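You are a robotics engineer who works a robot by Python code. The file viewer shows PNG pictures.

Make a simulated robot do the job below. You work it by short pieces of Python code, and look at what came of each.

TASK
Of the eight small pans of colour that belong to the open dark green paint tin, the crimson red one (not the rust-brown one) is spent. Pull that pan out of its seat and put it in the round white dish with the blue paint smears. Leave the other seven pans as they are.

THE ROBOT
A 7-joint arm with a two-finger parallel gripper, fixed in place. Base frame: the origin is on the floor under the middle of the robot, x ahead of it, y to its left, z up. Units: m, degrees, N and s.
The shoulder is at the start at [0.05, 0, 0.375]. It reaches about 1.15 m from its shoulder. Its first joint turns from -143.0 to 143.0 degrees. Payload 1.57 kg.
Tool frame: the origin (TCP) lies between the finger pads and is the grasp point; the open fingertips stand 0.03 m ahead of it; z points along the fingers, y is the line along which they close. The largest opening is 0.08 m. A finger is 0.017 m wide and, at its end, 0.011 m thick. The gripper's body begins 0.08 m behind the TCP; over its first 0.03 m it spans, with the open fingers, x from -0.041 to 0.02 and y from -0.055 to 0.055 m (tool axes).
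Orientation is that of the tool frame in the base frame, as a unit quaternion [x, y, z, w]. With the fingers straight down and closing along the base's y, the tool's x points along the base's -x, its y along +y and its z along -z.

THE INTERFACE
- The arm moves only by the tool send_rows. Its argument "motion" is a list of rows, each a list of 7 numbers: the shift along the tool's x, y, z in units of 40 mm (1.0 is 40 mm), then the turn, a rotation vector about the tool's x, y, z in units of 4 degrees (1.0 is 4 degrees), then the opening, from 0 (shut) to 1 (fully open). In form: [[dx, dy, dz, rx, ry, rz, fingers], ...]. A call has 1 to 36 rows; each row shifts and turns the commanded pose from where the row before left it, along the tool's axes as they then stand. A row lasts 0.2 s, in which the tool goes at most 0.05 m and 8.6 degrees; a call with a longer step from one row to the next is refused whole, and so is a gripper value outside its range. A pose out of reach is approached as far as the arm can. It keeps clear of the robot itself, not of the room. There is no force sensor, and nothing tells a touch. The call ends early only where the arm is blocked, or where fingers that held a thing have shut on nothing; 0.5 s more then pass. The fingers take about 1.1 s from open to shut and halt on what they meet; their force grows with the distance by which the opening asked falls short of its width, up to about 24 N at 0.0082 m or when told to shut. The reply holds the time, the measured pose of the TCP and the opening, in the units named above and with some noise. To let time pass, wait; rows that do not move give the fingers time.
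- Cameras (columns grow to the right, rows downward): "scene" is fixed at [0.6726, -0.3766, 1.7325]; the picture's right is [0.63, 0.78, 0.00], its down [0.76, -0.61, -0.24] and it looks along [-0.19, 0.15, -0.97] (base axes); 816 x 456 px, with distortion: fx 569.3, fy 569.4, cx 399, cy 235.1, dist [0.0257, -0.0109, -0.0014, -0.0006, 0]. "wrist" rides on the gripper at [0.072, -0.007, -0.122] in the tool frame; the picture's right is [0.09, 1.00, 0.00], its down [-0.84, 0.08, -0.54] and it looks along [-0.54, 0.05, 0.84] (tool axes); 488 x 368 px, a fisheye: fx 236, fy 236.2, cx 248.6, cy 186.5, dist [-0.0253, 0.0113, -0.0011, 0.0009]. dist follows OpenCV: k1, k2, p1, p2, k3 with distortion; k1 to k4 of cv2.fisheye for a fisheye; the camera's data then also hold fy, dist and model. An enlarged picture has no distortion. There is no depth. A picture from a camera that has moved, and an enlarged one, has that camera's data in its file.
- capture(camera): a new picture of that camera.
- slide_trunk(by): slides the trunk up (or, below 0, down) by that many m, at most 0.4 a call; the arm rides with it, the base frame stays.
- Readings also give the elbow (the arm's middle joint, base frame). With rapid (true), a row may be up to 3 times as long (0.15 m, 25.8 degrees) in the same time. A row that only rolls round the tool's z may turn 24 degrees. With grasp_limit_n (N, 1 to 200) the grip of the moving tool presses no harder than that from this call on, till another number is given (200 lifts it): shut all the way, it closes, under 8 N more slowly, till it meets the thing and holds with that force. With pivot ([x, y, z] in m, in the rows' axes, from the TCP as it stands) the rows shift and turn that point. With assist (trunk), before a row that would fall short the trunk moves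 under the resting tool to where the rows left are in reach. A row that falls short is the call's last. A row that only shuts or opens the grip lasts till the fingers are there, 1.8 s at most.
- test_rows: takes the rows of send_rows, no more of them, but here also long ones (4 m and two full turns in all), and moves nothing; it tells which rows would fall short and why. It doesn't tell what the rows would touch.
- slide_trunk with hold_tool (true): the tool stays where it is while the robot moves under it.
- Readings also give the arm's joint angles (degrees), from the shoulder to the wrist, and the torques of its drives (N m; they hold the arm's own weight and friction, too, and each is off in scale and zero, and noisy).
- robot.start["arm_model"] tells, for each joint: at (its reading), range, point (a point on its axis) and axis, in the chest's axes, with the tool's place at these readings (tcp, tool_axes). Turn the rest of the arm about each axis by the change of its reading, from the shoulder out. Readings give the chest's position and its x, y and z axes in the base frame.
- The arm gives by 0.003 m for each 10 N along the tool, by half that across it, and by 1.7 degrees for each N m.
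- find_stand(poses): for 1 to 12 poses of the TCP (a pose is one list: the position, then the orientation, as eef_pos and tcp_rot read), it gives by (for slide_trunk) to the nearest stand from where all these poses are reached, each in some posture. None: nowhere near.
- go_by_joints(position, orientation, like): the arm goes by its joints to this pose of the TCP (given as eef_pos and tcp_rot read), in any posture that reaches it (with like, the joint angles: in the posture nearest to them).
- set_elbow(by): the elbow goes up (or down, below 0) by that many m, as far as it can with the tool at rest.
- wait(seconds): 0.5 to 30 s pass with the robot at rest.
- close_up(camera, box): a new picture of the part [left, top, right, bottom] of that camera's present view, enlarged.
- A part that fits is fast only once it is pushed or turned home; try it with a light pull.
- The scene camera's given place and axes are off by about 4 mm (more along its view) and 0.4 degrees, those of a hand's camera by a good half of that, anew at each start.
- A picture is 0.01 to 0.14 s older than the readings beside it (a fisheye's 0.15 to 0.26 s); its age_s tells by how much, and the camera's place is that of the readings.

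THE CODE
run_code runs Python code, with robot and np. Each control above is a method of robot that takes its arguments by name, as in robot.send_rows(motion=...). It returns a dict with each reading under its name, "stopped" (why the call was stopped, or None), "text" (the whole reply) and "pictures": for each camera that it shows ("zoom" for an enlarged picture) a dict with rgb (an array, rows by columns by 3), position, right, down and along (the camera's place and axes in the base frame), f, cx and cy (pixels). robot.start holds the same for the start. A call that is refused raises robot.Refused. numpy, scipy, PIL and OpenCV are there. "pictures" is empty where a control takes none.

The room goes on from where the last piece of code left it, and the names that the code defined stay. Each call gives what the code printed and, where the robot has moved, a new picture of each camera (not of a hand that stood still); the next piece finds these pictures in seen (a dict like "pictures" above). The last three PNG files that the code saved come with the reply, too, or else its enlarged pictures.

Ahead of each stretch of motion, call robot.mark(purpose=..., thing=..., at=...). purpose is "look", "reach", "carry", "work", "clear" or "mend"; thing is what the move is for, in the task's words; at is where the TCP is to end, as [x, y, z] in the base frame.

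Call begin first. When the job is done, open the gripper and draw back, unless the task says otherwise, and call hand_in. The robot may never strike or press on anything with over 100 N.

Request:
begin()

```text
The code runs in /workdir/runs/start0.
clock: 0.0
eef_pos: [0.3581, 0.16, 0.7367]
tcp_rot: [0.0, 1.0, 0.0, 0.0]
width: 0.08
joint angles: [-23.6, -0.8, -1.9, 18.5, 3.9, 36.1, 24.7]
joint torques: [-0.12, -7.81, 1.22, -5.33, 0.0, 0.02, 0.01]
elbow: [0.1419, 0.0609, 0.9898]
trunk travel left (down, up): [-0.095, 0.115]
chest position: [-0.0002, 0.0001, 0.4604]
chest axes: [[1.0, 0.0, -0.0003], [0.0, 1.0, -0.0015], [0.0003, 0.0015, 1.0]]
at 0 s; pictures: scene, wrist
```

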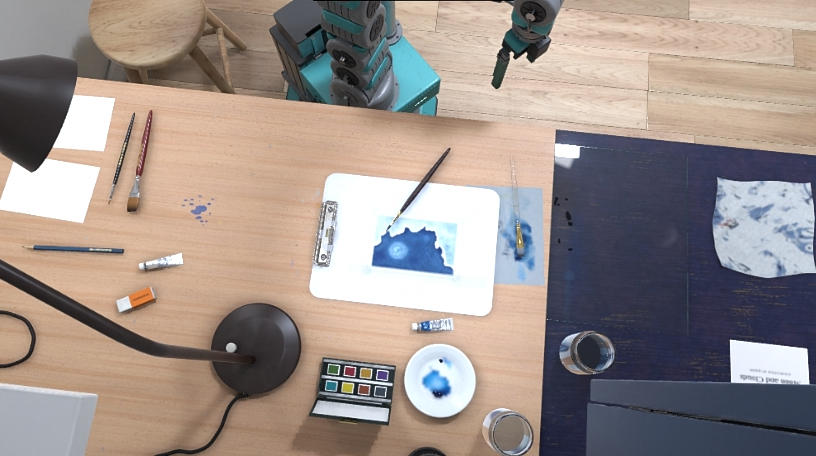

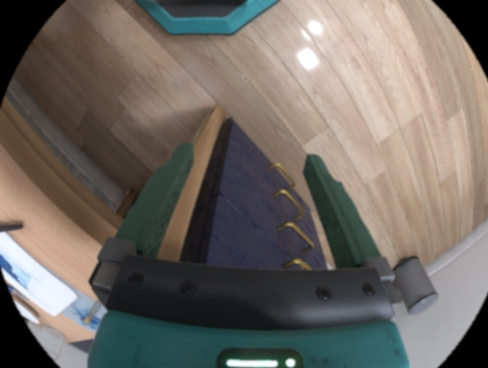

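```python
print(robot.start.keys())
print(robot.start['arm_model'])
for k,v in robot.start['pictures'].items(): print(k,{a:b for a,b in v.items() if a!='rgb'})
z1=robot.close_up(camera='scene',box=[295,340,415,440])
print(z1['text'])
print({a:b for a,b in z1['pictures']['zoom'].items() if a!='rgb'}, z1['pictures']['zoom']['rgb'].shape)
z2=robot.close_up(camera='scene',box=[280,290,560,456])
z3=robot.close_up(camera='scene',box=[400,0,640,160])
```

```text
dict_keys(['stopped', 'text', 'clock', 'eef_pos', 'tcp_rot', 'width', 'joint angles', 'joint torques', 'elbow', 'trunk travel left (down, up)', 'chest position', 'chest axes', 'pictures', 'arm_model'])
{'at': [-23.62, -0.81, -1.85, 18.52, 3.92, 36.09, 24.69], 'range': [[-141.0, 141.0], [-24.0, 37.0], [-36.0, 36.0], [-17.0, 37.0], [-164.0, 164.0], [-39.0, 39.0], [-172.0, 172.0]], 'point': [[0.0499, -0.0006, -0.0847], [0.047, -0.0021, 0.1442], [0.0404, -0.0027, 0.288], [0.1399, 0.0573, 0.531], [0.202, 0.0858, 0.5537], [0.3573, 0.1573, 0.4936], [0.3574, 0.1575, 0.4336]], 'axis': [[0.0003, 0.0015, -1.0], [-1.2019, 2.7487, 0.0038], [1.8308, 0.8004, 0.0867], [-1.589, 3.6621, -0.2529], [0.8625, 0.396, 0.315], [-1.2533, 2.7256, 0.0052], [0.0008, 0.0023, -1.0]], 'slides': [False, False, False, False, False, False, False], 'tcp': [0.3575, 0.1578, 0.2786], 'tool_axes': [[-1.0, -0.0001, -0.0008], [-0.0001, 1.0, 0.0023], [0.0008, 0.0023, -1.0]]}
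scene {'position': array([ 0.6726, -0.3766,  1.7325]), 'right': array([0.6266, 0.7793, 0.    ]), 'down': array([ 0.7566, -0.6084, -0.2396]), 'along': array([-0.1867,  0.1502, -0.9709]), 'f': 569.3, 'cx': 399.0, 'cy': 235.1, 'fy': 569.4, 'dist': array([ 0.0257, -0.0109, -0.0014, -0.0006,  0.    ]), 'model': 'radial', 'age_s': 0.1}
wrist {'position': array([0.2869, 0.1533, 0.8589]), 'right': array([-0.0913,  0.9958, -0.0022]), 'down': array([0.8369, 0.0779, 0.5419]), 'along': array([ 0.5397,  0.0476, -0.8405]), 'f': 236.0, 'cx': 248.6, 'cy': 186.5, 'fy': 236.2, 'dist': array([-0.0253,  0.0113, -0.0011,  0.0009]), 'model': 'fisheye', 'age_s': 0.226}
4.54 times; it has an f, cx and cy of its own
{'position': array([ 0.6726, -0.3766,  1.7325]), 'right': array([0.6266, 0.7793, 0.    ]), 'down': array([ 0.7566, -0.6084, -0.2396]), 'along': array([-0.1867,  0.1502, -0.9709]), 'f': 2583.2, 'cx': 607.2, 'cy': -475.5, 'age_s': 0.1} (453, 816, 3)
at 0 s; pictures: 002_zoom.png, 003_zoom.png, 004_zoom.png
```

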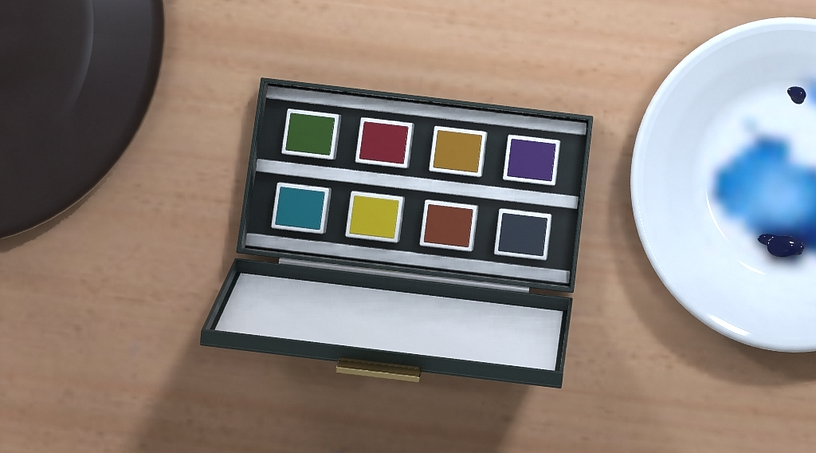

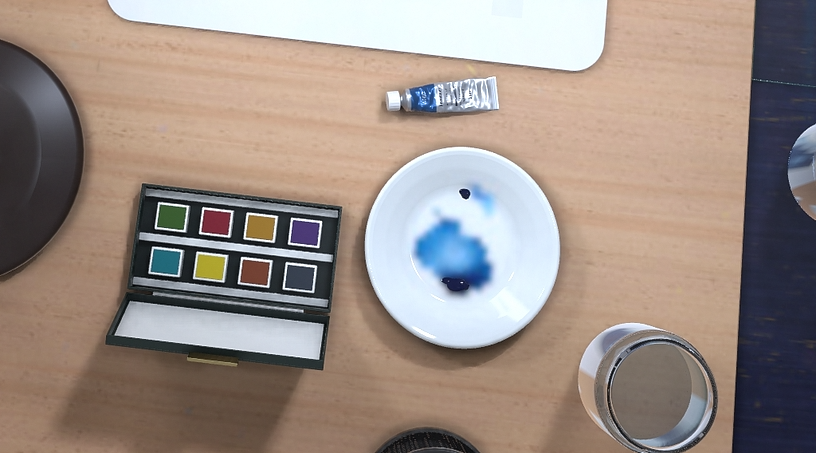

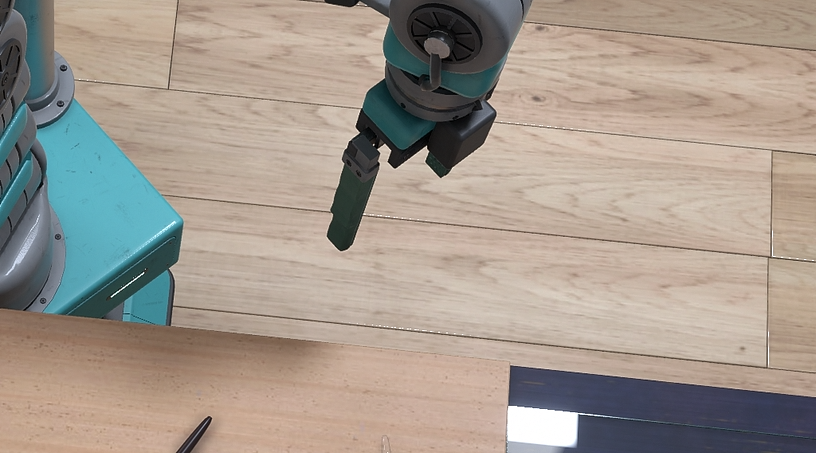

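```python
z4=robot.close_up(camera='scene',box=[310,350,400,410])
z5=robot.close_up(camera='wrist',box=[0,200,130,368])
z6=robot.close_up(camera='scene',box=[360,130,580,330])
for z in (z4,z5,z6): print({a:b for a,b in z['pictures']['zoom'].items() if a!='rgb'}, z['pictures']['zoom']['rgb'].shape)
```

```text
{'position': array([ 0.6726, -0.3766,  1.7325]), 'right': array([0.6266, 0.7793, 0.    ]), 'down': array([ 0.7566, -0.6084, -0.2396]), 'along': array([-0.1867,  0.1502, -0.9709]), 'f': 4304.2, 'cx': 739.9, 'cy': -868.1, 'age_s': 0.1} (453, 816, 3)
{'position': array([0.2869, 0.1533, 0.8589]), 'right': array([-0.0913,  0.9958, -0.0022]), 'down': array([0.8369, 0.0779, 0.5419]), 'along': array([ 0.5397,  0.0476, -0.8405]), 'f': 234.5, 'cx': 502.6, 'cy': -15.0, 'age_s': 0.226} (488, 488, 3)
{'position': array([ 0.6726, -0.3766,  1.7325]), 'right': array([0.6266, 0.7793, 0.    ]), 'down': array([ 0.7566, -0.6084, -0.2396]), 'along': array([-0.1867,  0.1502, -0.9709]), 'f': 1290.0, 'cx': 247.3, 'cy': 237.4, 'age_s': 0.1} (453, 816, 3)
at 0 s; pictures: 005_zoom.png, 006_zoom.png, 007_zoom.png
```

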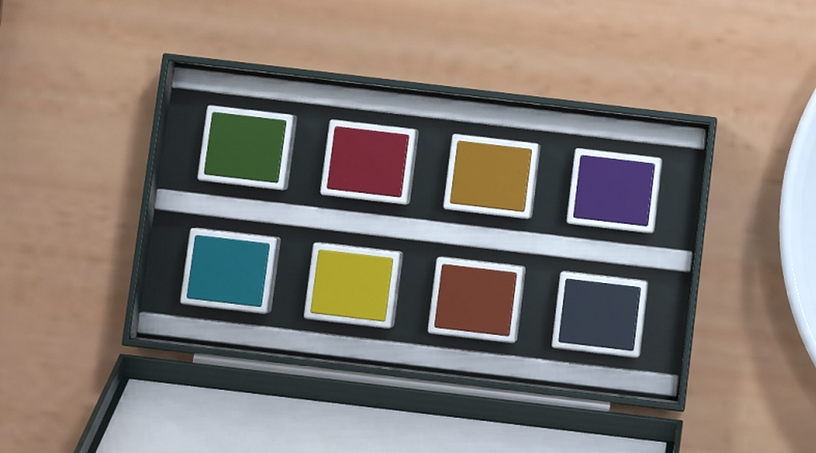

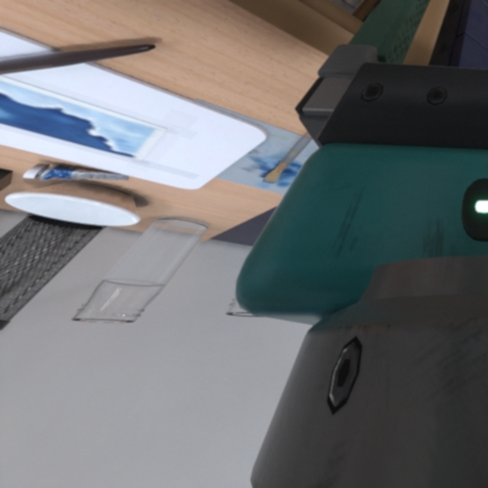

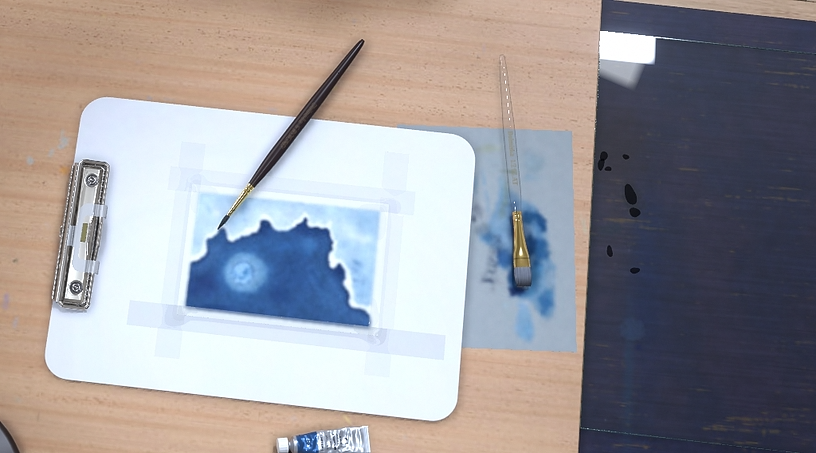

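```python
import cv2
from scipy.spatial.transform import Rotation as R
from PIL import Image
np.set_printoptions(precision=4,suppress=True)
def ray(p,u,v):
    if 'dist' in p:
        K=np.array([[p['f'],0,p['cx']],[0,p['fy'],p['cy']],[0,0,1.]])
        pt=np.array([[[u,v]]],float)
        if p['model']=='fisheye': x,y=cv2.fisheye.undistortPoints(pt,K,np.array(p['dist'],float)).ravel()
        else: x,y=cv2.undistortPoints(pt,K,np.array(p['dist'],float)).ravel()
    else: x,y=(u-p['cx'])/p['f'],(v-p['cy'])/p['f']
    d=x*p['right']+y*p['down']+p['along']
    return np.array(p['position']),d/np.linalg.norm(d)
def onz(p,u,v,z):
    o,d=ray(p,u,v); return o+d*(z-o[2])/d[2]
def tri(*rs):
    A=np.zeros((3,3));b=np.zeros(3)
    for o,d in rs:
        M=np.eye(3)-np.outer(d,d);A+=M;b+=M@o
    x=np.linalg.solve(A,b)
    return x,[round(float(np.linalg.norm(np.cross(x-o,d))),4) for o,d in rs]
def proj(p,X):
    X=np.atleast_2d(X)-p['position']
    c=np.stack([X@p['right'],X@p['down'],X@p['along']],1)
    if 'dist' in p:
        K=np.array([[p['f'],0,p['cx']],[0,p['fy'],p['cy']],[0,0,1.]])
        if p['model']=='fisheye': return cv2.fisheye.projectPoints(c[None],np.zeros(3),np.zeros(3),K,np.array(p['dist'],float))[0].reshape(-1,2)
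        return cv2.projectPoints(c,np.zeros(3),np.zeros(3),K,np.array(p['dist'],float))[0].reshape(-1,2)
    return np.stack([p['f']*c[:,0]/c[:,2]+p['cx'],p['f']*c[:,1]/c[:,2]+p['cy']],1)
Z=lambda z:z['pictures']['zoom']
print('brush end',tri(ray(Z(z5),155,46),ray(Z(z6),363,40)))
print('paint corner',tri(ray(Z(z5),133,157),ray(Z(z6),371,326)))
print('cloth corner', tri(ray(Z(z5),190,99),ray(Z(z6),398,125)))
print('ferrule', tri(ray(Z(z5),270,179),ray(Z(z6),521,262)))
print('tube cap', tri(ray(Z(z5),28,174),ray(Z(z2),388,101)))
print('dish', tri(ray(Z(z5),72,209),ray(Z(z2),462,247)))
```

```text
brush end (array([ 0.4158, -0.05  ,  0.7584]), [0.0, 0.0])
paint corner (array([ 0.5977, -0.1959,  0.754 ]), [0.0012, 0.0012])
cloth corner (array([ 0.4859, -0.0747,  0.753 ]), [0.0022, 0.0022])
ferrule (array([ 0.6325, -0.074 ,  0.7575]), [0.0013, 0.0013])
tube cap (array([ 0.6253, -0.3083,  0.7622]), [0.0005, 0.0005])
dish (array([ 0.7183, -0.331 ,  0.7683]), [0.0028, 0.0028])
at 0 s; pictures: none, as the robot has not moved
```

```python
p=Z(z4)
zz=0.768
cr=np.array([onz(p,*q,zz) for q in [(329,119),(415,129),(407,204),(321,194)]])
print(cr, cr.mean(0), np.linalg.norm(np.diff(np.r_[cr,cr[:1]],axis=0),axis=1))
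cs=np.array([onz(p,*q,zz) for q in [(245,147),(368,161),(491,176),(614,191),(229,270),(353,285),(477,299),(600,314)]])
print(cs, np.linalg.norm(np.diff(cs,axis=0),axis=1), np.linalg.norm(cs[0]-cs[4]))
u=cs[3]-cs[0]; u/=np.linalg.norm(u); print(u,np.degrees(np.arctan2(u[1],u[0])))
tin=np.array([onz(p,*q,zz) for q in [(163,54),(717,118),(686,410),(123,344)]]);print(tin,np.linalg.norm(np.diff(np.r_[tin,tin[:1]],axis=0),axis=1))
for zz in (0.8,0.82,0.84):
    a=onz(Z(z1),201,346,zz);b=onz(Z(z1),561,387,zz);print('lid',a,b,np.linalg.norm(a-b))
print('dish',onz(Z(z2),462,247,0.772),onz(Z(z2),365,247,0.772))
S=robot.start['pictures']['scene']
print('lamp base',onz(S,256,348,0.77),onz(S,301,348,0.77))
for zz in (0.9,1.0,1.1,1.2):print('lamp arm',onz(S,160,350,zz),onz(S,0,270,zz),onz(S,40,110,zz))
z7=robot.close_up(camera='scene',box=[0,30,420,456])
z8=robot.close_up(camera='wrist',box=[0,130,110,340])
z9=robot.close_up(camera='scene',box=[325,357,375,385])
```

```text
[[ 0.604  -0.4365  0.768 ]
 [ 0.6174 -0.4232  0.768 ]
 [ 0.6289 -0.4343  0.768 ]
 [ 0.6155 -0.4476  0.768 ]] [ 0.6164 -0.4354  0.768 ] [0.0189 0.016  0.0189 0.016 ]
[[ 0.5972 -0.4544  0.768 ]
 [ 0.6164 -0.4353  0.768 ]
 [ 0.6357 -0.4164  0.768 ]
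 [ 0.6549 -0.3975  0.768 ]
 [ 0.6157 -0.4728  0.768 ]
 [ 0.635  -0.4538  0.768 ]
 [ 0.6541 -0.4347  0.768 ]
 [ 0.6733 -0.4159  0.768 ]] [0.0271 0.027  0.027  0.0849 0.0271 0.027  0.0268] 0.026085086147943682
[0.712  0.7021 0.    ] 44.5991061976402
[[ 0.5701 -0.4564  0.768 ]
 [ 0.6569 -0.3703  0.768 ]
 [ 0.7005 -0.4138  0.768 ]
 [ 0.6137 -0.5     0.768 ]] [0.1222 0.0616 0.1223 0.0616]
lid [ 0.6329 -0.5243  0.8   ] [ 0.7211 -0.4359  0.8   ] 0.12488927723800072
lid [ 0.6337 -0.5211  0.82  ] [ 0.7201 -0.4347  0.82  ] 0.12221068684147528
lid [ 0.6346 -0.5179  0.84  ] [ 0.7191 -0.4334  0.84  ] 0.11953209644494983
dish [ 0.7203 -0.3294  0.772 ] [ 0.6839 -0.3746  0.772 ]
lamp base [ 0.4893 -0.533   0.77  ] [ 0.536  -0.4751  0.77  ]
lamp arm [ 0.4306 -0.6197  0.9   ] [ 0.1872 -0.7376  0.9   ] [ 0.0008 -0.5614  0.9   ]
lamp arm [ 0.4597 -0.5905  1.    ] [ 0.2455 -0.6942  1.    ] [ 0.0815 -0.5392  1.    ]
lamp arm [ 0.4887 -0.5613  1.1   ] [ 0.3038 -0.6509  1.1   ] [ 0.1622 -0.517   1.1   ]
lamp arm [ 0.5178 -0.5321  1.2   ] [ 0.3621 -0.6075  1.2   ] [ 0.2429 -0.4948  1.2   ]
at 0 s; pictures: 008_zoom.png, 009_zoom.png, 010_zoom.png
```

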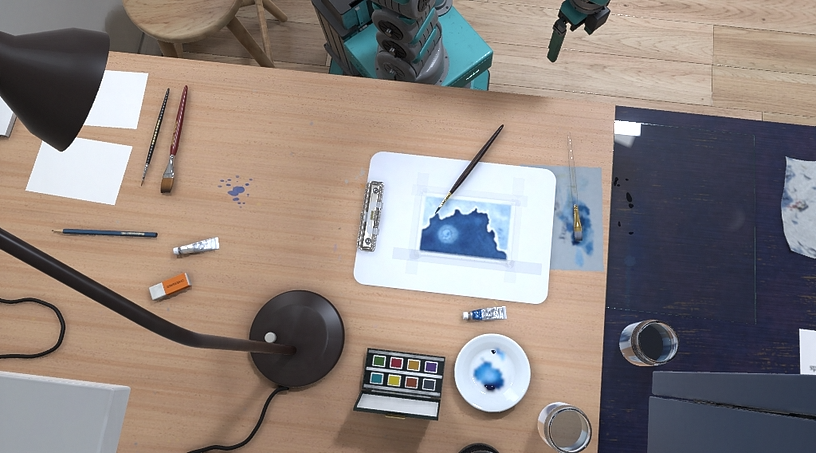

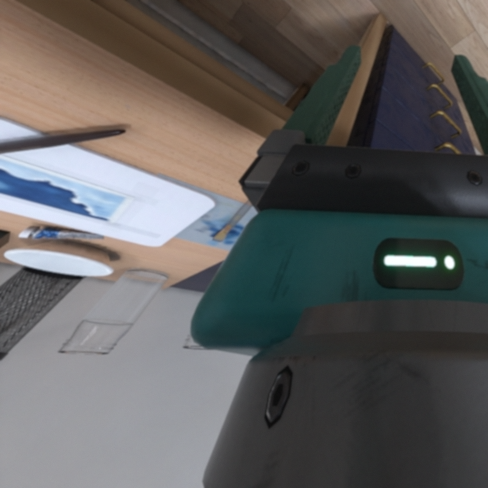

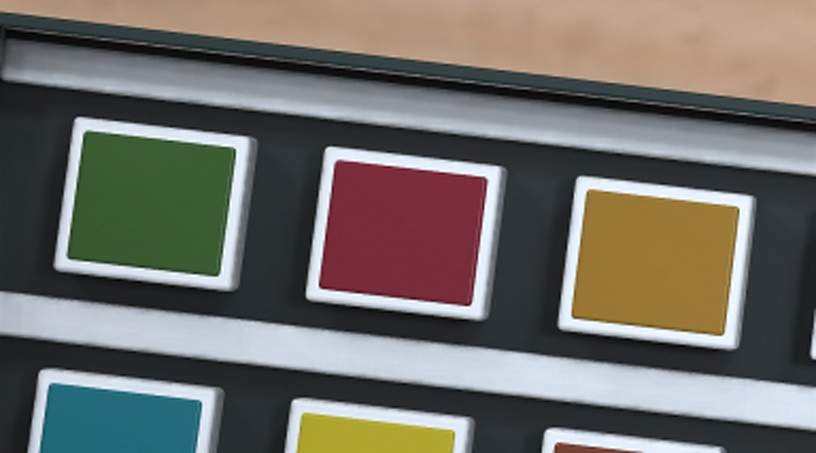

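```python
za=robot.close_up(camera='scene',box=[470,35,550,100])
zb=robot.close_up(camera='wrist',box=[110,125,230,270])
zc=robot.close_up(camera='wrist',box=[280,135,400,280])
for z in (za,zb,zc): print({a:b for a,b in z['pictures']['zoom'].items() if a!='rgb'}, z['pictures']['zoom']['rgb'].shape)
```

```text
{'position': array([ 0.6726, -0.3766,  1.7325]), 'right': array([0.6266, 0.7793, 0.    ]), 'down': array([ 0.7566, -0.6084, -0.2396]), 'along': array([-0.1867,  0.1502, -0.9709]), 'f': 3991.6, 'cx': -367.9, 'cy': 1395.9, 'age_s': 0.1} (453, 816, 3)
{'position': array([0.2869, 0.1533, 0.8589]), 'right': array([-0.0913,  0.9958, -0.0022]), 'down': array([0.8369, 0.0779, 0.5419]), 'along': array([ 0.5397,  0.0476, -0.8405]), 'f': 664.0, 'cx': 506.0, 'cy': 203.8, 'age_s': 0.226} (488, 488, 3)
{'position': array([0.2869, 0.1533, 0.8589]), 'right': array([-0.0913,  0.9958, -0.0022]), 'down': array([0.8369, 0.0779, 0.5419]), 'along': array([ 0.5397,  0.0476, -0.8405]), 'f': 638.8, 'cx': -58.7, 'cy': 167.5, 'age_s': 0.226} (488, 488, 3)
at 0 s; pictures: 011_zoom.png, 012_zoom.png, 013_zoom.png
```

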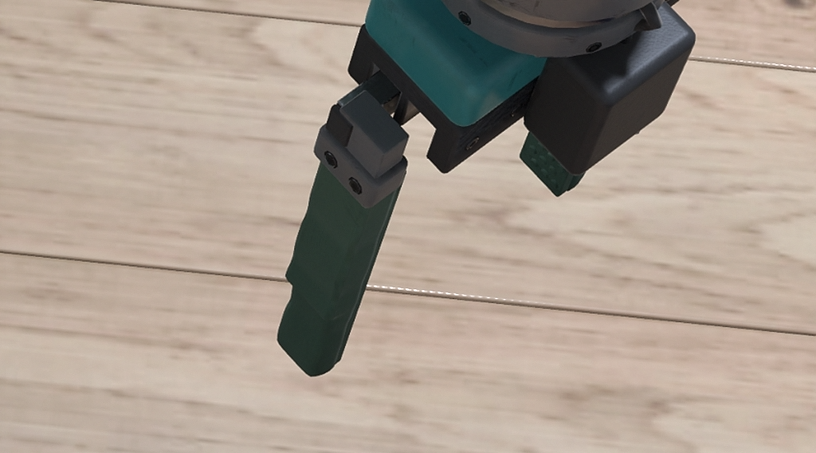

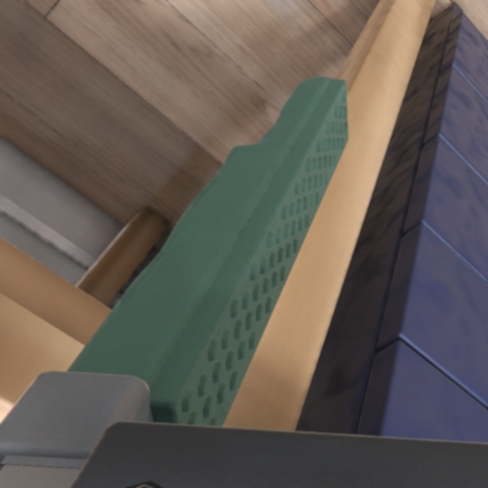

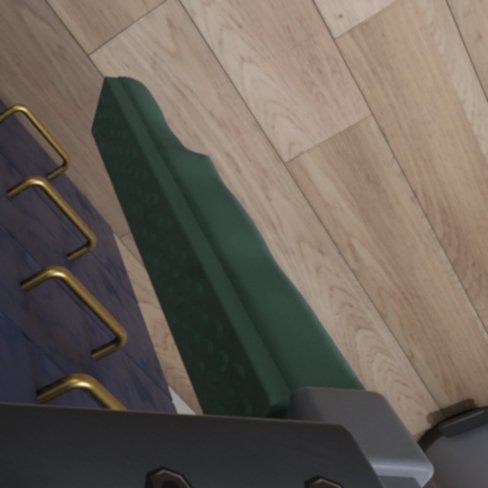

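```python
P0=np.array(robot.start['eef_pos']);R0=R.from_quat(robot.start['tcp_rot'])
def tool_on(p,u,v,P,Rr,ax,val):
    o,d=ray(p,u,v);o=Rr.inv().apply(o-P);d=Rr.inv().apply(d)
    return o+d*(val-o[ax])/d[ax]
print('left')
for q in [(346,81),(335,78),(318,76),(305,80),(295,92),(275,125),(260,143),(234,147),(170,235)]: print(q,tool_on(Z(zb),*q,P0,R0,0,0.0085))
print(tool_on(Z(zb),348,140,P0,R0,0,-0.0085),tool_on(Z(zb),348,140,P0,R0,1,-0.04),tool_on(Z(zb),346,81,P0,R0,1,-0.04))
print('right')
for q in [(105,77),(118,77),(132,78),(143,84),(152,97),(170,130),(188,150),(208,156),(270,250)]: print(q,tool_on(Z(zc),*q,P0,R0,0,0.0085))
print(tool_on(Z(zc),92,130,P0,R0,0,-0.0085),tool_on(Z(zc),92,130,P0,R0,1,0.04),tool_on(Z(zc),105,77,P0,R0,1,0.04))
U=np.array([np.cos(np.radians(44.7)),np.sin(np.radians(44.7)),0]);V=np.array([U[1],-U[0],0])
def ori(y,z=np.array([0,0,-1.])):
    y=np.array(y,float);z=np.array(z,float)/np.linalg.norm(z);y=y-z*(y@z);y/=np.linalg.norm(y);return R.from_matrix(np.stack([np.cross(y,z),y,z],1))
C=np.array([0.6164,-0.4354,0.768])
for n,y in (('+U',U),('-U',-U),('+V',V),('-V',-V)):
    r=ori(y)
    print(n,'x=',r.as_matrix()[:,0])
    print(robot.find_stand(poses=[list(C+[0,0,0.025])+list(r.as_quat()),list(C+[0,0,0.12])+list(r.as_quat()),[0.72,-0.33,0.79]+list(r.as_quat())])['text'])
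```

```text
left
(346, 81) [ 0.0085 -0.0386  0.0227]
(335, 78) [ 0.0085 -0.0413  0.0239]
(318, 76) [ 0.0085 -0.0454  0.0242]
(305, 80) [ 0.0085 -0.0476  0.0212]
(295, 92) [ 0.0085 -0.048   0.0143]
(275, 125) [ 0.0085 -0.0476 -0.0021]
(260, 143) [ 0.0085 -0.0481 -0.01  ]
(234, 147) [ 0.0085 -0.0522 -0.0123]
(170, 235) [ 0.0085 -0.0521 -0.0406]
[-0.0085 -0.0393  0.0256] [-0.0102 -0.04    0.0287] [ 0.0057 -0.04    0.0292]
right
(105, 77) [0.0085 0.0393 0.0225]
(118, 77) [0.0085 0.0427 0.0232]
(132, 78) [0.0085 0.0463 0.0233]
(143, 84) [0.0085 0.0482 0.0202]
(152, 97) [0.0085 0.0485 0.0132]
(170, 130) [ 0.0085  0.048  -0.0026]
(188, 150) [ 0.0085  0.0493 -0.0107]
(208, 156) [ 0.0085  0.0528 -0.0125]
(270, 250) [ 0.0085  0.0528 -0.0417]
[-0.0085  0.0405  0.0261] [-0.0076  0.04    0.0245] [0.0075 0.04   0.0247]
+U x= [-0.7034  0.7108  0.    ]
by: None
-U x= [ 0.7034 -0.7108  0.    ]
by: None
+V x= [0.7108 0.7034 0.    ]
by: None
-V x= [-0.7108 -0.7034 -0.    ]
by: None
at 0 s; pictures: scene, wrist
```

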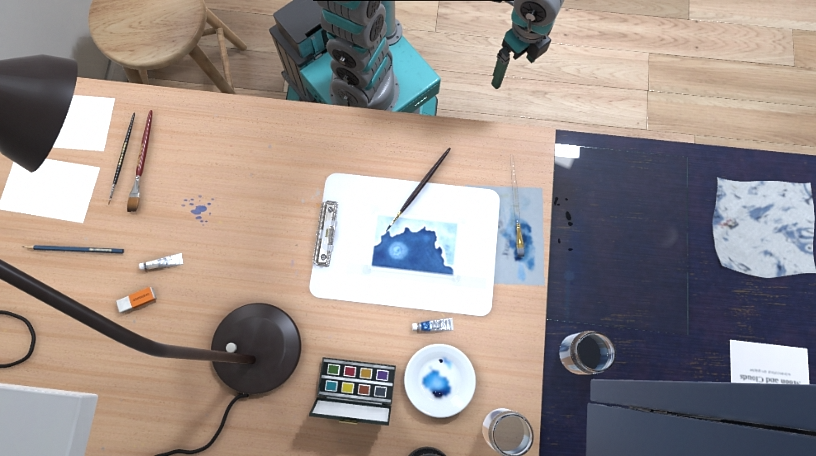

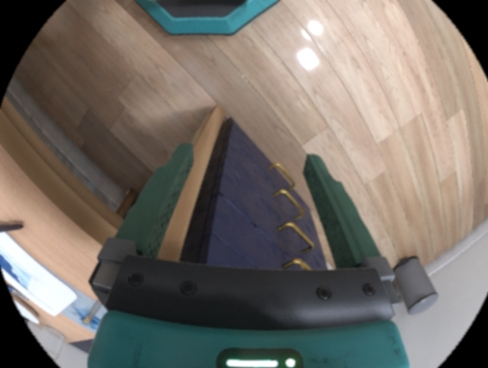

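```python
AM=robot.start['arm_model']
q0=np.array(AM['at']);rng=np.array(AM['range']);pts=np.array(AM['point']);axs=np.array(AM['axis'])
CH=np.array(robot.start['chest position']);CA=np.array(robot.start['chest axes']).T
def fk(q,trunk=0,full=False):
    Rm=np.eye(3);t=np.zeros(3);js=[]
    for i in range(7):
        js.append(Rm@pts[i]+t)
        r=R.from_rotvec(axs[i]*np.radians(q[i]-q0[i])).as_matrix()
        t=Rm@(pts[i]-r@pts[i])+t;Rm=Rm@r
    p=CA@(Rm@np.array(AM['tcp'])+t)+CH+[0,0,trunk];M=CA@Rm@np.array(AM['tool_axes']).T
    if full: return p,M,np.array(js)@CA.T+CH+[0,0,trunk]
    return p,M
print(fk(q0,0,True))
from scipy.optimize import least_squares
def ik(P,r,trunk=0,qi=None,n=6):
    best=None
    rs=np.random.RandomState(0)
    for k in range(n):
        x0=np.clip(qi if (qi is not None and k==0) else np.array([35,8,0,12,0,33,0])+rs.randn(7)*[10,5,8,5,20,3,90],rng[:,0]+.01,rng[:,1]-.01)
        def f(q):
            p,M=fk(q,trunk);return np.r_[(p-P)*1000,np.degrees((R.from_matrix(M)*r.inv()).as_rotvec())*3,0.001*q[2]]
        s=least_squares(f,x0,bounds=(rng[:,0],rng[:,1]),max_nfev=100)
        if best is None or s.cost<best.cost: best=s
        if s.cost<0.01:break
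    return best.x,best.cost
for tr in (-0.09,0,0.05,0.11):
  for P in (C+[0,0,0.025],C+[0,0,0.1],np.array([0.72,-0.33,0.79])):
    print(tr,P,*ik(P,ori(V),tr))
for P in (C+[0,0,0.025],C+[0,0,0.06],C+[0,0,0.1],np.array([0.72,-0.33,0.79])):
    for lean in (0,5,10,15):
        z=np.array([0,0,-1.])*np.cos(np.radians(lean))+V*np.sin(np.radians(lean))
        print(P,lean,[robot.find_stand(poses=[list(P)+list(ori(y,z).as_quat())])['text'] for y in (U,V,-V)])
```

```text
(array([0.3574, 0.1583, 0.7387]), array([[-1.    , -0.0001,  0.0005],
       [-0.0001,  1.    ,  0.0008],
       [-0.0005,  0.0008, -1.    ]]), array([[ 0.0497, -0.0006,  0.3757],
       [ 0.0468, -0.0018,  0.6046],
       [ 0.0403, -0.0022,  0.7484],
       [ 0.1399,  0.0582,  0.9913],
       [ 0.202 ,  0.0867,  1.0139],
       [ 0.3572,  0.1581,  0.9537],
       [ 0.3573,  0.1583,  0.8937]]))
-0.09 [ 0.6164 -0.4354  0.793 ] [38.4501 11.4579 -0.2974 -2.2653  0.7726 38.8376 97.9478] 10746.630803573076
-0.09 [ 0.6164 -0.4354  0.868 ] [38.483  10.0091 -0.2823 -2.2661  0.814  37.7079 97.953 ] 15576.70275617494
-0.09 [ 0.72 -0.33  0.79] [ 27.1234  12.0437  -0.3125  -2.2659   0.7396  36.963  109.2802] 13098.077707387141
0 [ 0.6164 -0.4354  0.793 ] [38.4457 13.1695 -0.3324 -1.7216  0.7423 39.     97.9401] 6593.7688342034235
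0 [ 0.6164 -0.4354  0.868 ] [38.4482 11.763  -0.3023 -2.2529  0.7676 38.9998 97.949 ] 9936.618563889777
0 [ 0.72 -0.33  0.79] [ 27.0934  13.9358  -0.3327  -2.2661   0.6781  37.7033 109.2702] 8615.427338296397
0.05 [ 0.6164 -0.4354  0.793 ] [38.429  14.2666 -0.3456 -1.5518  0.7    39.     97.9301] 4937.7902841246
0.05 [ 0.6164 -0.4354  0.868 ] [38.4427 12.6702 -0.3204 -1.8655  0.7493 39.     97.9409] 7584.659889766741
0.05 [ 0.72 -0.33  0.79] [ 27.0812  15.0745  -0.3457  -2.2661   0.6388  37.8481 109.264 ] 6779.233967690675
0.11 [ 0.6164 -0.4354  0.793 ] [38.4147 15.7656 -0.3632 -1.586   0.6424 39.     97.9238] 3447.76845532663
0.11 [ 0.6164 -0.4354  0.868 ] [38.4323 13.9233 -0.3408 -1.5851  0.7121 39.     97.9319] 5391.773830855141
0.11 [ 0.72 -0.33  0.79] [ 27.0659  16.5122  -0.36    -2.2663   0.5827  37.7582 109.2535] 5092.103150968203
[ 0.6164 -0.4354  0.793 ] 0 ['by: None', 'by: None', 'by: None']
[ 0.6164 -0.4354  0.793 ] 5 ['by: None', 'by: None', 'by: None']
[ 0.6164 -0.4354  0.793 ] 10 ['by: None', 'by: None', 'by: None']
[ 0.6164 -0.4354  0.793 ] 15 ['by: None', 'by: None', 'by: None']
[ 0.6164 -0.4354  0.828 ] 0 ['by: None', 'by: None', 'by: None']
[ 0.6164 -0.4354  0.828 ] 5 ['by: None', 'by: None', 'by: None']
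[ 0.6164 -0.4354  0.828 ] 10 ['by: None', 'by: None', 'by: None']
[ 0.6164 -0.4354  0.828 ] 15 ['by: None', 'by: None', 'by: None']
[ 0.6164 -0.4354  0.868 ] 0 ['by: None', 'by: None', 'by: None']
[ 0.6164 -0.4354  0.868 ] 5 ['by: None', 'by: None', 'by: None']
[ 0.6164 -0.4354  0.868 ] 10 ['by: None', 'by: None', 'by: None']
[ 0.6164 -0.4354  0.868 ] 15 ['by: None', 'by: None', 'by: None']
[ 0.72 -0.33  0.79] 0 ['by: None', 'by: None', 'by: None']
[ 0.72 -0.33  0.79] 5 ['by: None', 'by: None', 'by: None']
[ 0.72 -0.33  0.79] 10 ['by: None', 'by: None', 'by: None']
[ 0.72 -0.33  0.79] 15 ['by: None', 'by: None', 'by: None']
at 0 s; pictures: scene, wrist
```

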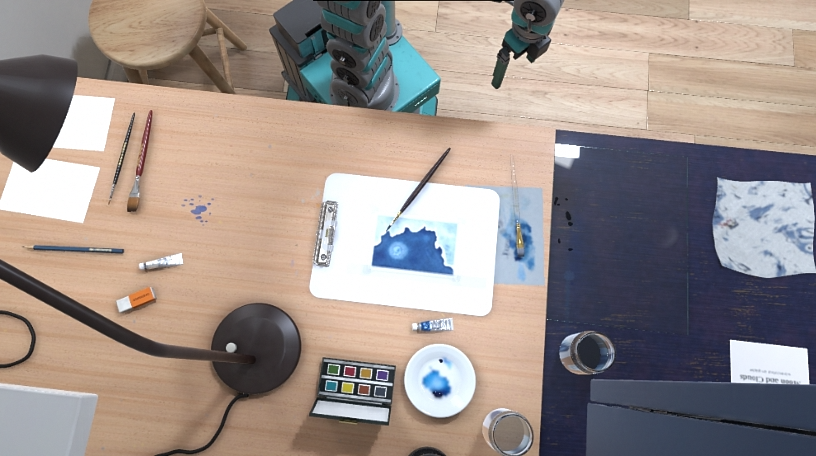

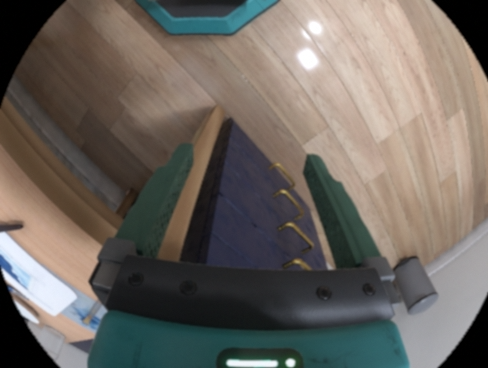

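```python
def zl(lean,d=None):
    d=V if d is None else d
    return np.array([0,0,-1.])*np.cos(np.radians(lean))+d*np.sin(np.radians(lean))
for nm,T in (('pan',C+[0,0,-0.004]),('pan+3',C+[0,0,0.03]),('pan+6',C+[0,0,0.06]),('dish',np.array([0.72,-0.33,0.762]))):
    for lean in (15,20,25,30,35,40,45):
        z=zl(lean);P=T-0.028*z
        q,c=ik(P,ori(U,z),0.11,n=2)
        print(nm,lean,[robot.find_stand(poses=[list(P)+list(ori(y,z).as_quat())])['text'] for y in (U,-U,V)],q.round(1),round(c,1))
```

```text
pan 15 ['by: None', 'by: None', 'by: None'] [37.9 16.1 -0.8 -2.3 -1.4 38.2  7.6] 945.4
pan 20 ['by: 0.1', 'by: 0.1', 'by: 0.1'] [37.7 16.1 -0.9 -2.3 -2.1 37.7  7.7] 461.9
pan 25 ['by: 0.1', 'by: 0.1', 'by: 0.1'] [37.5 16.1 -1.  -2.3 -2.9 37.2  7.8] 149.8
pan 30 ['by: 0.1', 'by: 0.1', 'by: 0.1'] [37.3 16.1 -1.2 -2.2 -3.7 36.6  7.9] 9.1
pan 35 ['by: 0.1', 'by: 0.1', 'by: 0.1'] [49.5 13.2 -8.4  2.8  6.8 31.  13.2] 0.0
pan 40 ['by: 0.1', 'by: 0.1', 'by: 0.1'] [ 68.3  11.3 -19.1   2.2  22.7  28.9  20. ] 0.0
pan 45 ['by: 0.1', 'by: 0.1', 'by: 0.1'] [ 78.    9.1 -24.8   2.4  31.9  26.1  23.5] 0.0
pan+3 15 ['by: None', 'by: None', 'by: None'] [37.9 15.2 -0.8 -2.3 -1.3 38.3  7.6] 1374.8
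pan+3 20 ['by: None', 'by: None', 'by: None'] [37.8 15.2 -0.9 -2.3 -2.  37.8  7.6] 774.2
pan+3 25 ['by: 0.1', 'by: 0.1', 'by: 0.1'] [37.6 15.2 -1.  -2.3 -2.8 37.3  7.6] 344.9
pan+3 30 ['by: 0.1', 'by: 0.1', 'by: 0.1'] [37.4 15.2 -1.2 -2.3 -3.6 36.7  7.7] 87.1
pan+3 35 ['by: 0.1', 'by: 0.1', 'by: 0.1'] [37.2 15.3 -1.4 -2.2 -4.4 36.2  7.9] 0.0
pan+3 40 ['by: 0.1', 'by: 0.1', 'by: 0.1'] [ 54.3  11.6 -11.1   3.5  11.1  29.5  14.6] 0.0
pan+3 45 ['by: 0.1', 'by: 0.1', 'by: 0.1'] [ 56.7   9.8 -13.5   6.6  15.   24.9  14.5] 0.0
pan+6 15 ['by: None', 'by: None', 'by: None'] [38.  14.5 -0.7 -2.3 -1.3 38.3  7.5] 1863.1
pan+6 20 ['by: None', 'by: None', 'by: None'] [37.8 14.5 -0.9 -2.3 -2.  37.8  7.4] 1150.2
pan+6 25 ['by: 0.1', 'by: 0.1', 'by: 0.1'] [37.6 14.5 -1.  -2.3 -2.7 37.3  7.5] 608.3
pan+6 30 ['by: 0.1', 'by: 0.1', 'by: 0.1'] [37.5 14.5 -1.2 -2.3 -3.5 36.7  7.6] 237.7
pan+6 35 ['by: 0.1', 'by: 0.1', 'by: 0.1'] [37.3 14.5 -1.3 -2.2 -4.3 36.2  7.7] 38.4
pan+6 40 ['by: 0.1', 'by: 0.1', 'by: 0.1'] [43.8 12.5 -5.1  1.6  1.2 32.  11.2] 0.0
pan+6 45 ['by: 0.1', 'by: 0.1', 'by: 0.1'] [49.6 10.3 -8.9  5.5  7.3 26.8 13.1] 0.0
dish 15 ['by: None', 'by: None', 'by: None'] [26.  16.5 -1.3 -2.2 -4.2 36.3 18.5] 2026.8
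dish 20 ['by: None', 'by: None', 'by: None'] [25.6 16.6 -1.6 -2.2 -5.8 35.7 18.6] 1315.4
dish 25 ['by: 0.1', 'by: 0.1', 'by: 0.1'] [25.1 16.6 -1.9 -2.2 -7.6 35.2 18.7] 759.7
dish 30 ['by: 0.1', 'by: 0.1', 'by: 0.1'] [24.7 16.7 -2.2 -2.2 -9.4 34.6 19.1] 358.2
dish 35 ['by: 0.1', 'by: 0.1', 'by: 0.1'] [ 24.2  16.8  -2.6  -2.1 -11.5  34.   19.6] 107.7
dish 40 ['by: 0.1', 'by: 0.1', 'by: 0.1'] [ 23.6  16.9  -2.9  -2.1 -13.7  33.3  20.4] 3.8
dish 45 ['by: 0.1', 'by: 0.1', 'by: 0.1'] [ 36.2  14.1 -11.2   2.7  -4.8  28.2  29.3] 0.0
at 0 s; pictures: scene, wrist
```

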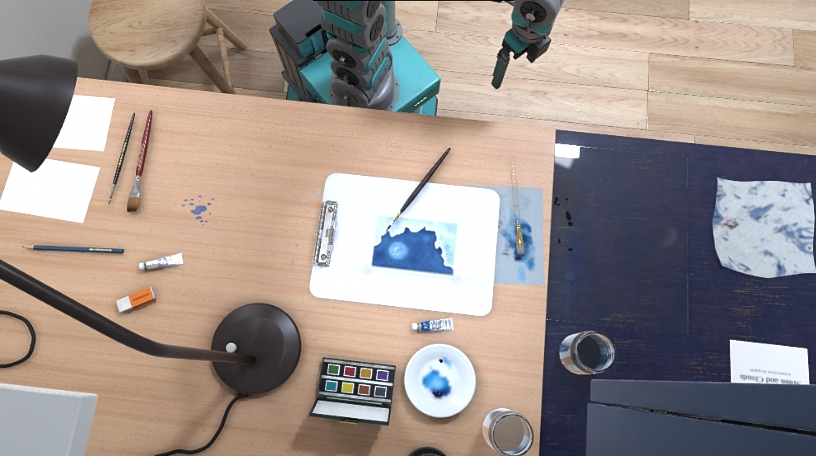

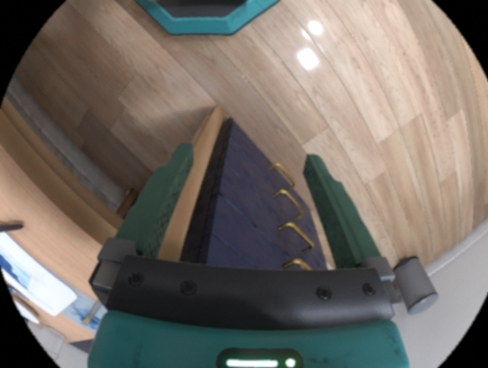

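```python
from scipy.spatial.transform import Slerp
UP=np.array([0,0,1.])
def gori(yaw,lean,roll=0):
    rz=R.from_euler('z',yaw,degrees=True)
    d=rz.apply(V)
    return R.from_rotvec(d*np.radians(roll))*ori(rz.apply(U),zl(lean,d))
def rows_from(P,r,poses):
    rows=[]
    for (P2,r2,g) in poses:
        d=r.inv().apply(P2-P)/0.04; w=np.degrees((r.inv()*r2).as_rotvec())/4
        rows.append([float(x) for x in (*d,*w,g)]);P,r=P2,r2
    return rows
def line(P,r,g,P2,r2,g2,n,bump=0):
    s=Slerp([0,1],R.concatenate([r,r2]));out=[]
    for i in range(1,n+1):
        t=i/n;t=t*t*(3-2*t)
        out.append((P+(P2-P)*t+UP*bump*np.sin(np.pi*t),s(t),g+(g2-g)*t))
    return out
def st(o): return np.array(o['eef_pos']),R.from_quat(o['tcp_rot'])
r1=gori(15,38);P1=C+UP*0.025-r1.apply([0,0,0.03+0.03])
robot.mark(purpose='reach',thing='crimson red pan',at=[float(x) for x in P1])
o=robot.slide_trunk(by=0.11);print(o['text'])
P,r=st(o)
rows=rows_from(P,r,line(P,r,1,P1,r1,0.375,22,0.03))
print(P1,np.abs(rows).max(0))
print(robot.test_rows(motion=rows)['text'])
q,c=ik(P1,r1,0.11,qi=np.array([40,12,0,5,0,32,0.]));print(q,c,fk(q,0.11,True)[2])
```

```text
clock: 1.9
eef_pos: [0.3588, 0.161, 0.8469]
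tcp_rot: [0.0, 1.0, -0.001, 0.0]
width: 0.08
joint angles: [-24.0, -0.8, -1.7, 18.5, 3.6, 36.1, 24.9]
joint torques: [0.56, -7.69, 1.49, -4.53, 0.01, -0.09, 0.03]
elbow: [0.14, 0.0558, 1.1063]
trunk travel left (down, up): [-0.205, 0.005]
chest position: [-0.0005, 0.0007, 0.5698]
chest axes: [[1.0, 0.0, -0.0003], [0.0, 1.0, -0.0015], [0.0003, 0.0015, 1.0]]
[ 0.5845 -0.4168  0.8403] [0.5712 0.8769 0.4171 0.1689 0.6301 0.4965 0.9962]
every row is in reach
[41.3282 10.813   0.      5.2465  6.7609 29.6992 -8.8383] 3.994944008404133e-18 [[ 0.0497 -0.0006  0.4857]
 [ 0.0474  0.0014  0.7146]
 [ 0.1069 -0.0478  0.8361]
 [ 0.2825 -0.2022  0.9698]
 [ 0.3259 -0.2404  1.0127]
 [ 0.4702 -0.3499  1.0097]
 [ 0.5022 -0.3686  0.9624]]
at 2 s; pictures: scene, wrist
```

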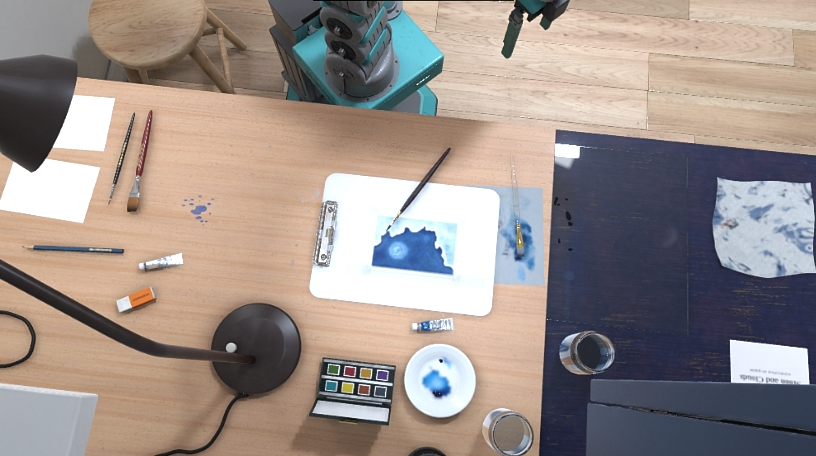

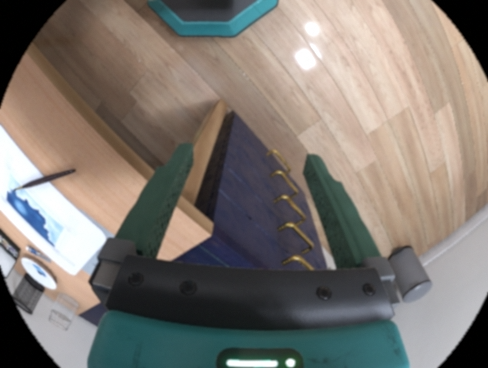

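```python
o=robot.send_rows(motion=rows);print(o['text'])
o1=o
P,r=st(o);print(P-P1,np.degrees((r*r1.inv()).as_rotvec()))
w1=robot.capture(camera='wrist')['pictures']['wrist']
c=proj(w1,C)[0];print(c)
wa=robot.close_up(camera='wrist',box=[int(c[0]-110),int(c[1]-70),int(c[0]+130),int(c[1]+110)])
wb=robot.close_up(camera='wrist',box=[int(c[0]-50),int(c[1]-35),int(c[0]+50),int(c[1]+65)])
sa=robot.close_up(camera='scene',box=[300,325,410,415])
```

```text
clock: 7.3
eef_pos: [0.5837, -0.4187, 0.8371]
tcp_rot: [0.247, 0.913, -0.085, 0.313]
width: 0.0309
joint angles: [12.0, 6.8, 16.4, 12.4, -29.7, 22.1, -3.1]
joint torques: [-0.51, -12.68, -9.69, -4.71, 0.14, -0.53, 0.01]
elbow: [0.2464, -0.2075, 1.022]
joints allow a turn about the tool's z of: [180.0, -170.0]
trunk travel left (down, up): [-0.205, 0.005]
chest position: [0.0008, -0.0019, 0.5698]
chest axes: [[1.0, 0.0, -0.0012], [0.0, 1.0, 0.0006], [0.0012, -0.0006, 1.0]]
[-0.0008 -0.0019 -0.0032] [0.0439 0.142  0.0119]
[252.709  117.6658]
at 7 s; pictures: scene, wrist, 158_zoom.png, 159_zoom.png, 160_zoom.png
```

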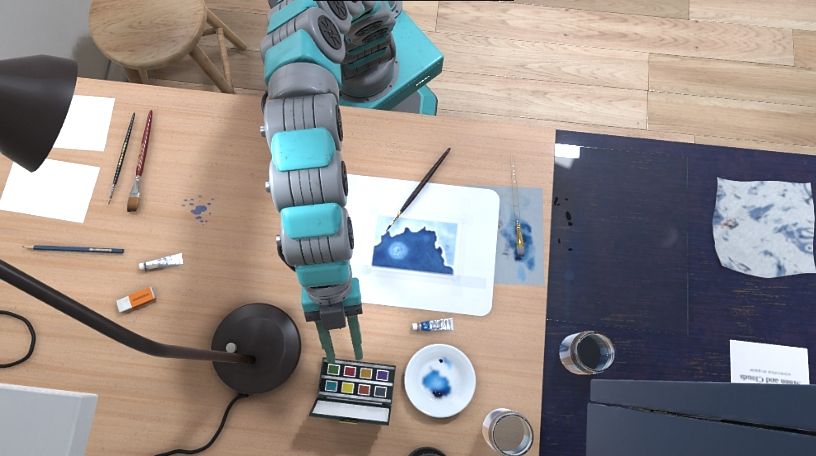

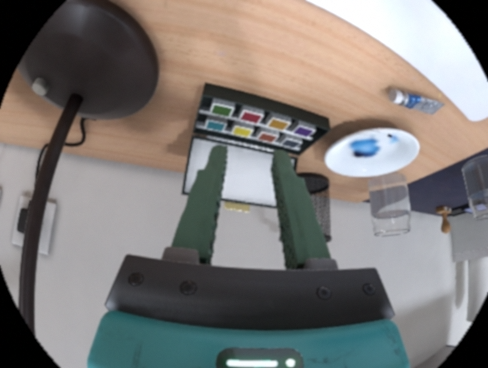

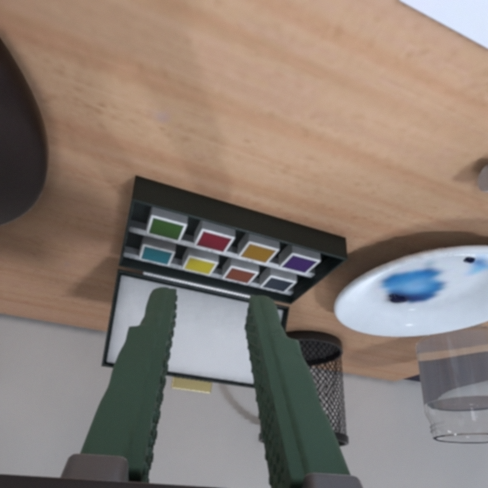

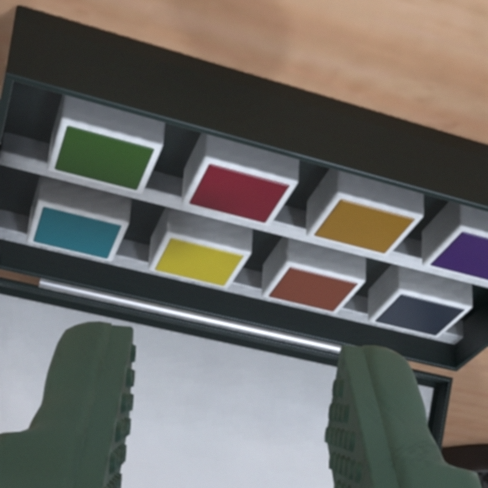

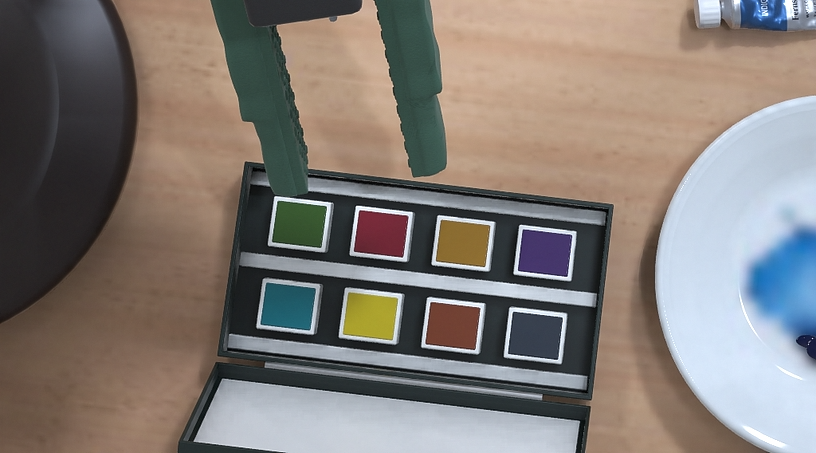

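```python
def avg(cam,box,n=4):
    ps=[Z(robot.close_up(camera=cam,box=[int(b) for b in box])) for _ in range(n)]
    p=dict(ps[0]);p['rgb']=np.mean([q['rgb'] for q in ps],0)
    for k in ('position','right','down','along'): p[k]=np.mean([q[k] for q in ps],0)
    return p
def save(p,name,s=2,gam=0.7,pts=None,lines=None):
    im=(255*(np.asarray(p['rgb'])/255.)**gam).astype(np.uint8)
    im=cv2.resize(im,None,fx=s,fy=s,interpolation=cv2.INTER_CUBIC)
    f=lambda q:tuple(int(round(x*16)) for x in ((np.array(q)+.5)*s-.5))
    if pts is not None:
        for q in proj(p,pts): cv2.circle(im,f(q),32,(255,0,255),-1,cv2.LINE_AA,4)
    for L in lines or []:
        q=proj(p,L)
        for a,b in zip(q[:-1],q[1:]): cv2.line(im,f(a),f(b),(0,255,255),1,cv2.LINE_AA,4)
    Image.fromarray(im).save(name)
W1=avg('wrist',[185,60,335,190]);W2=avg('wrist',[203,85,298,175]);S1=avg('scene',[315,328,385,388])
save(W1,'a.png');save(W2,'b.png');save(S1,'c.png')
print(W1['f'],W2['f'],S1['f'],W1['position'],W2['position'])
```

```text
656.0 1113.1 4298.3 [ 0.4669 -0.3585  0.8912] [ 0.4669 -0.3585  0.8912]
at 7 s; pictures: a.png, b.png, c.png
```

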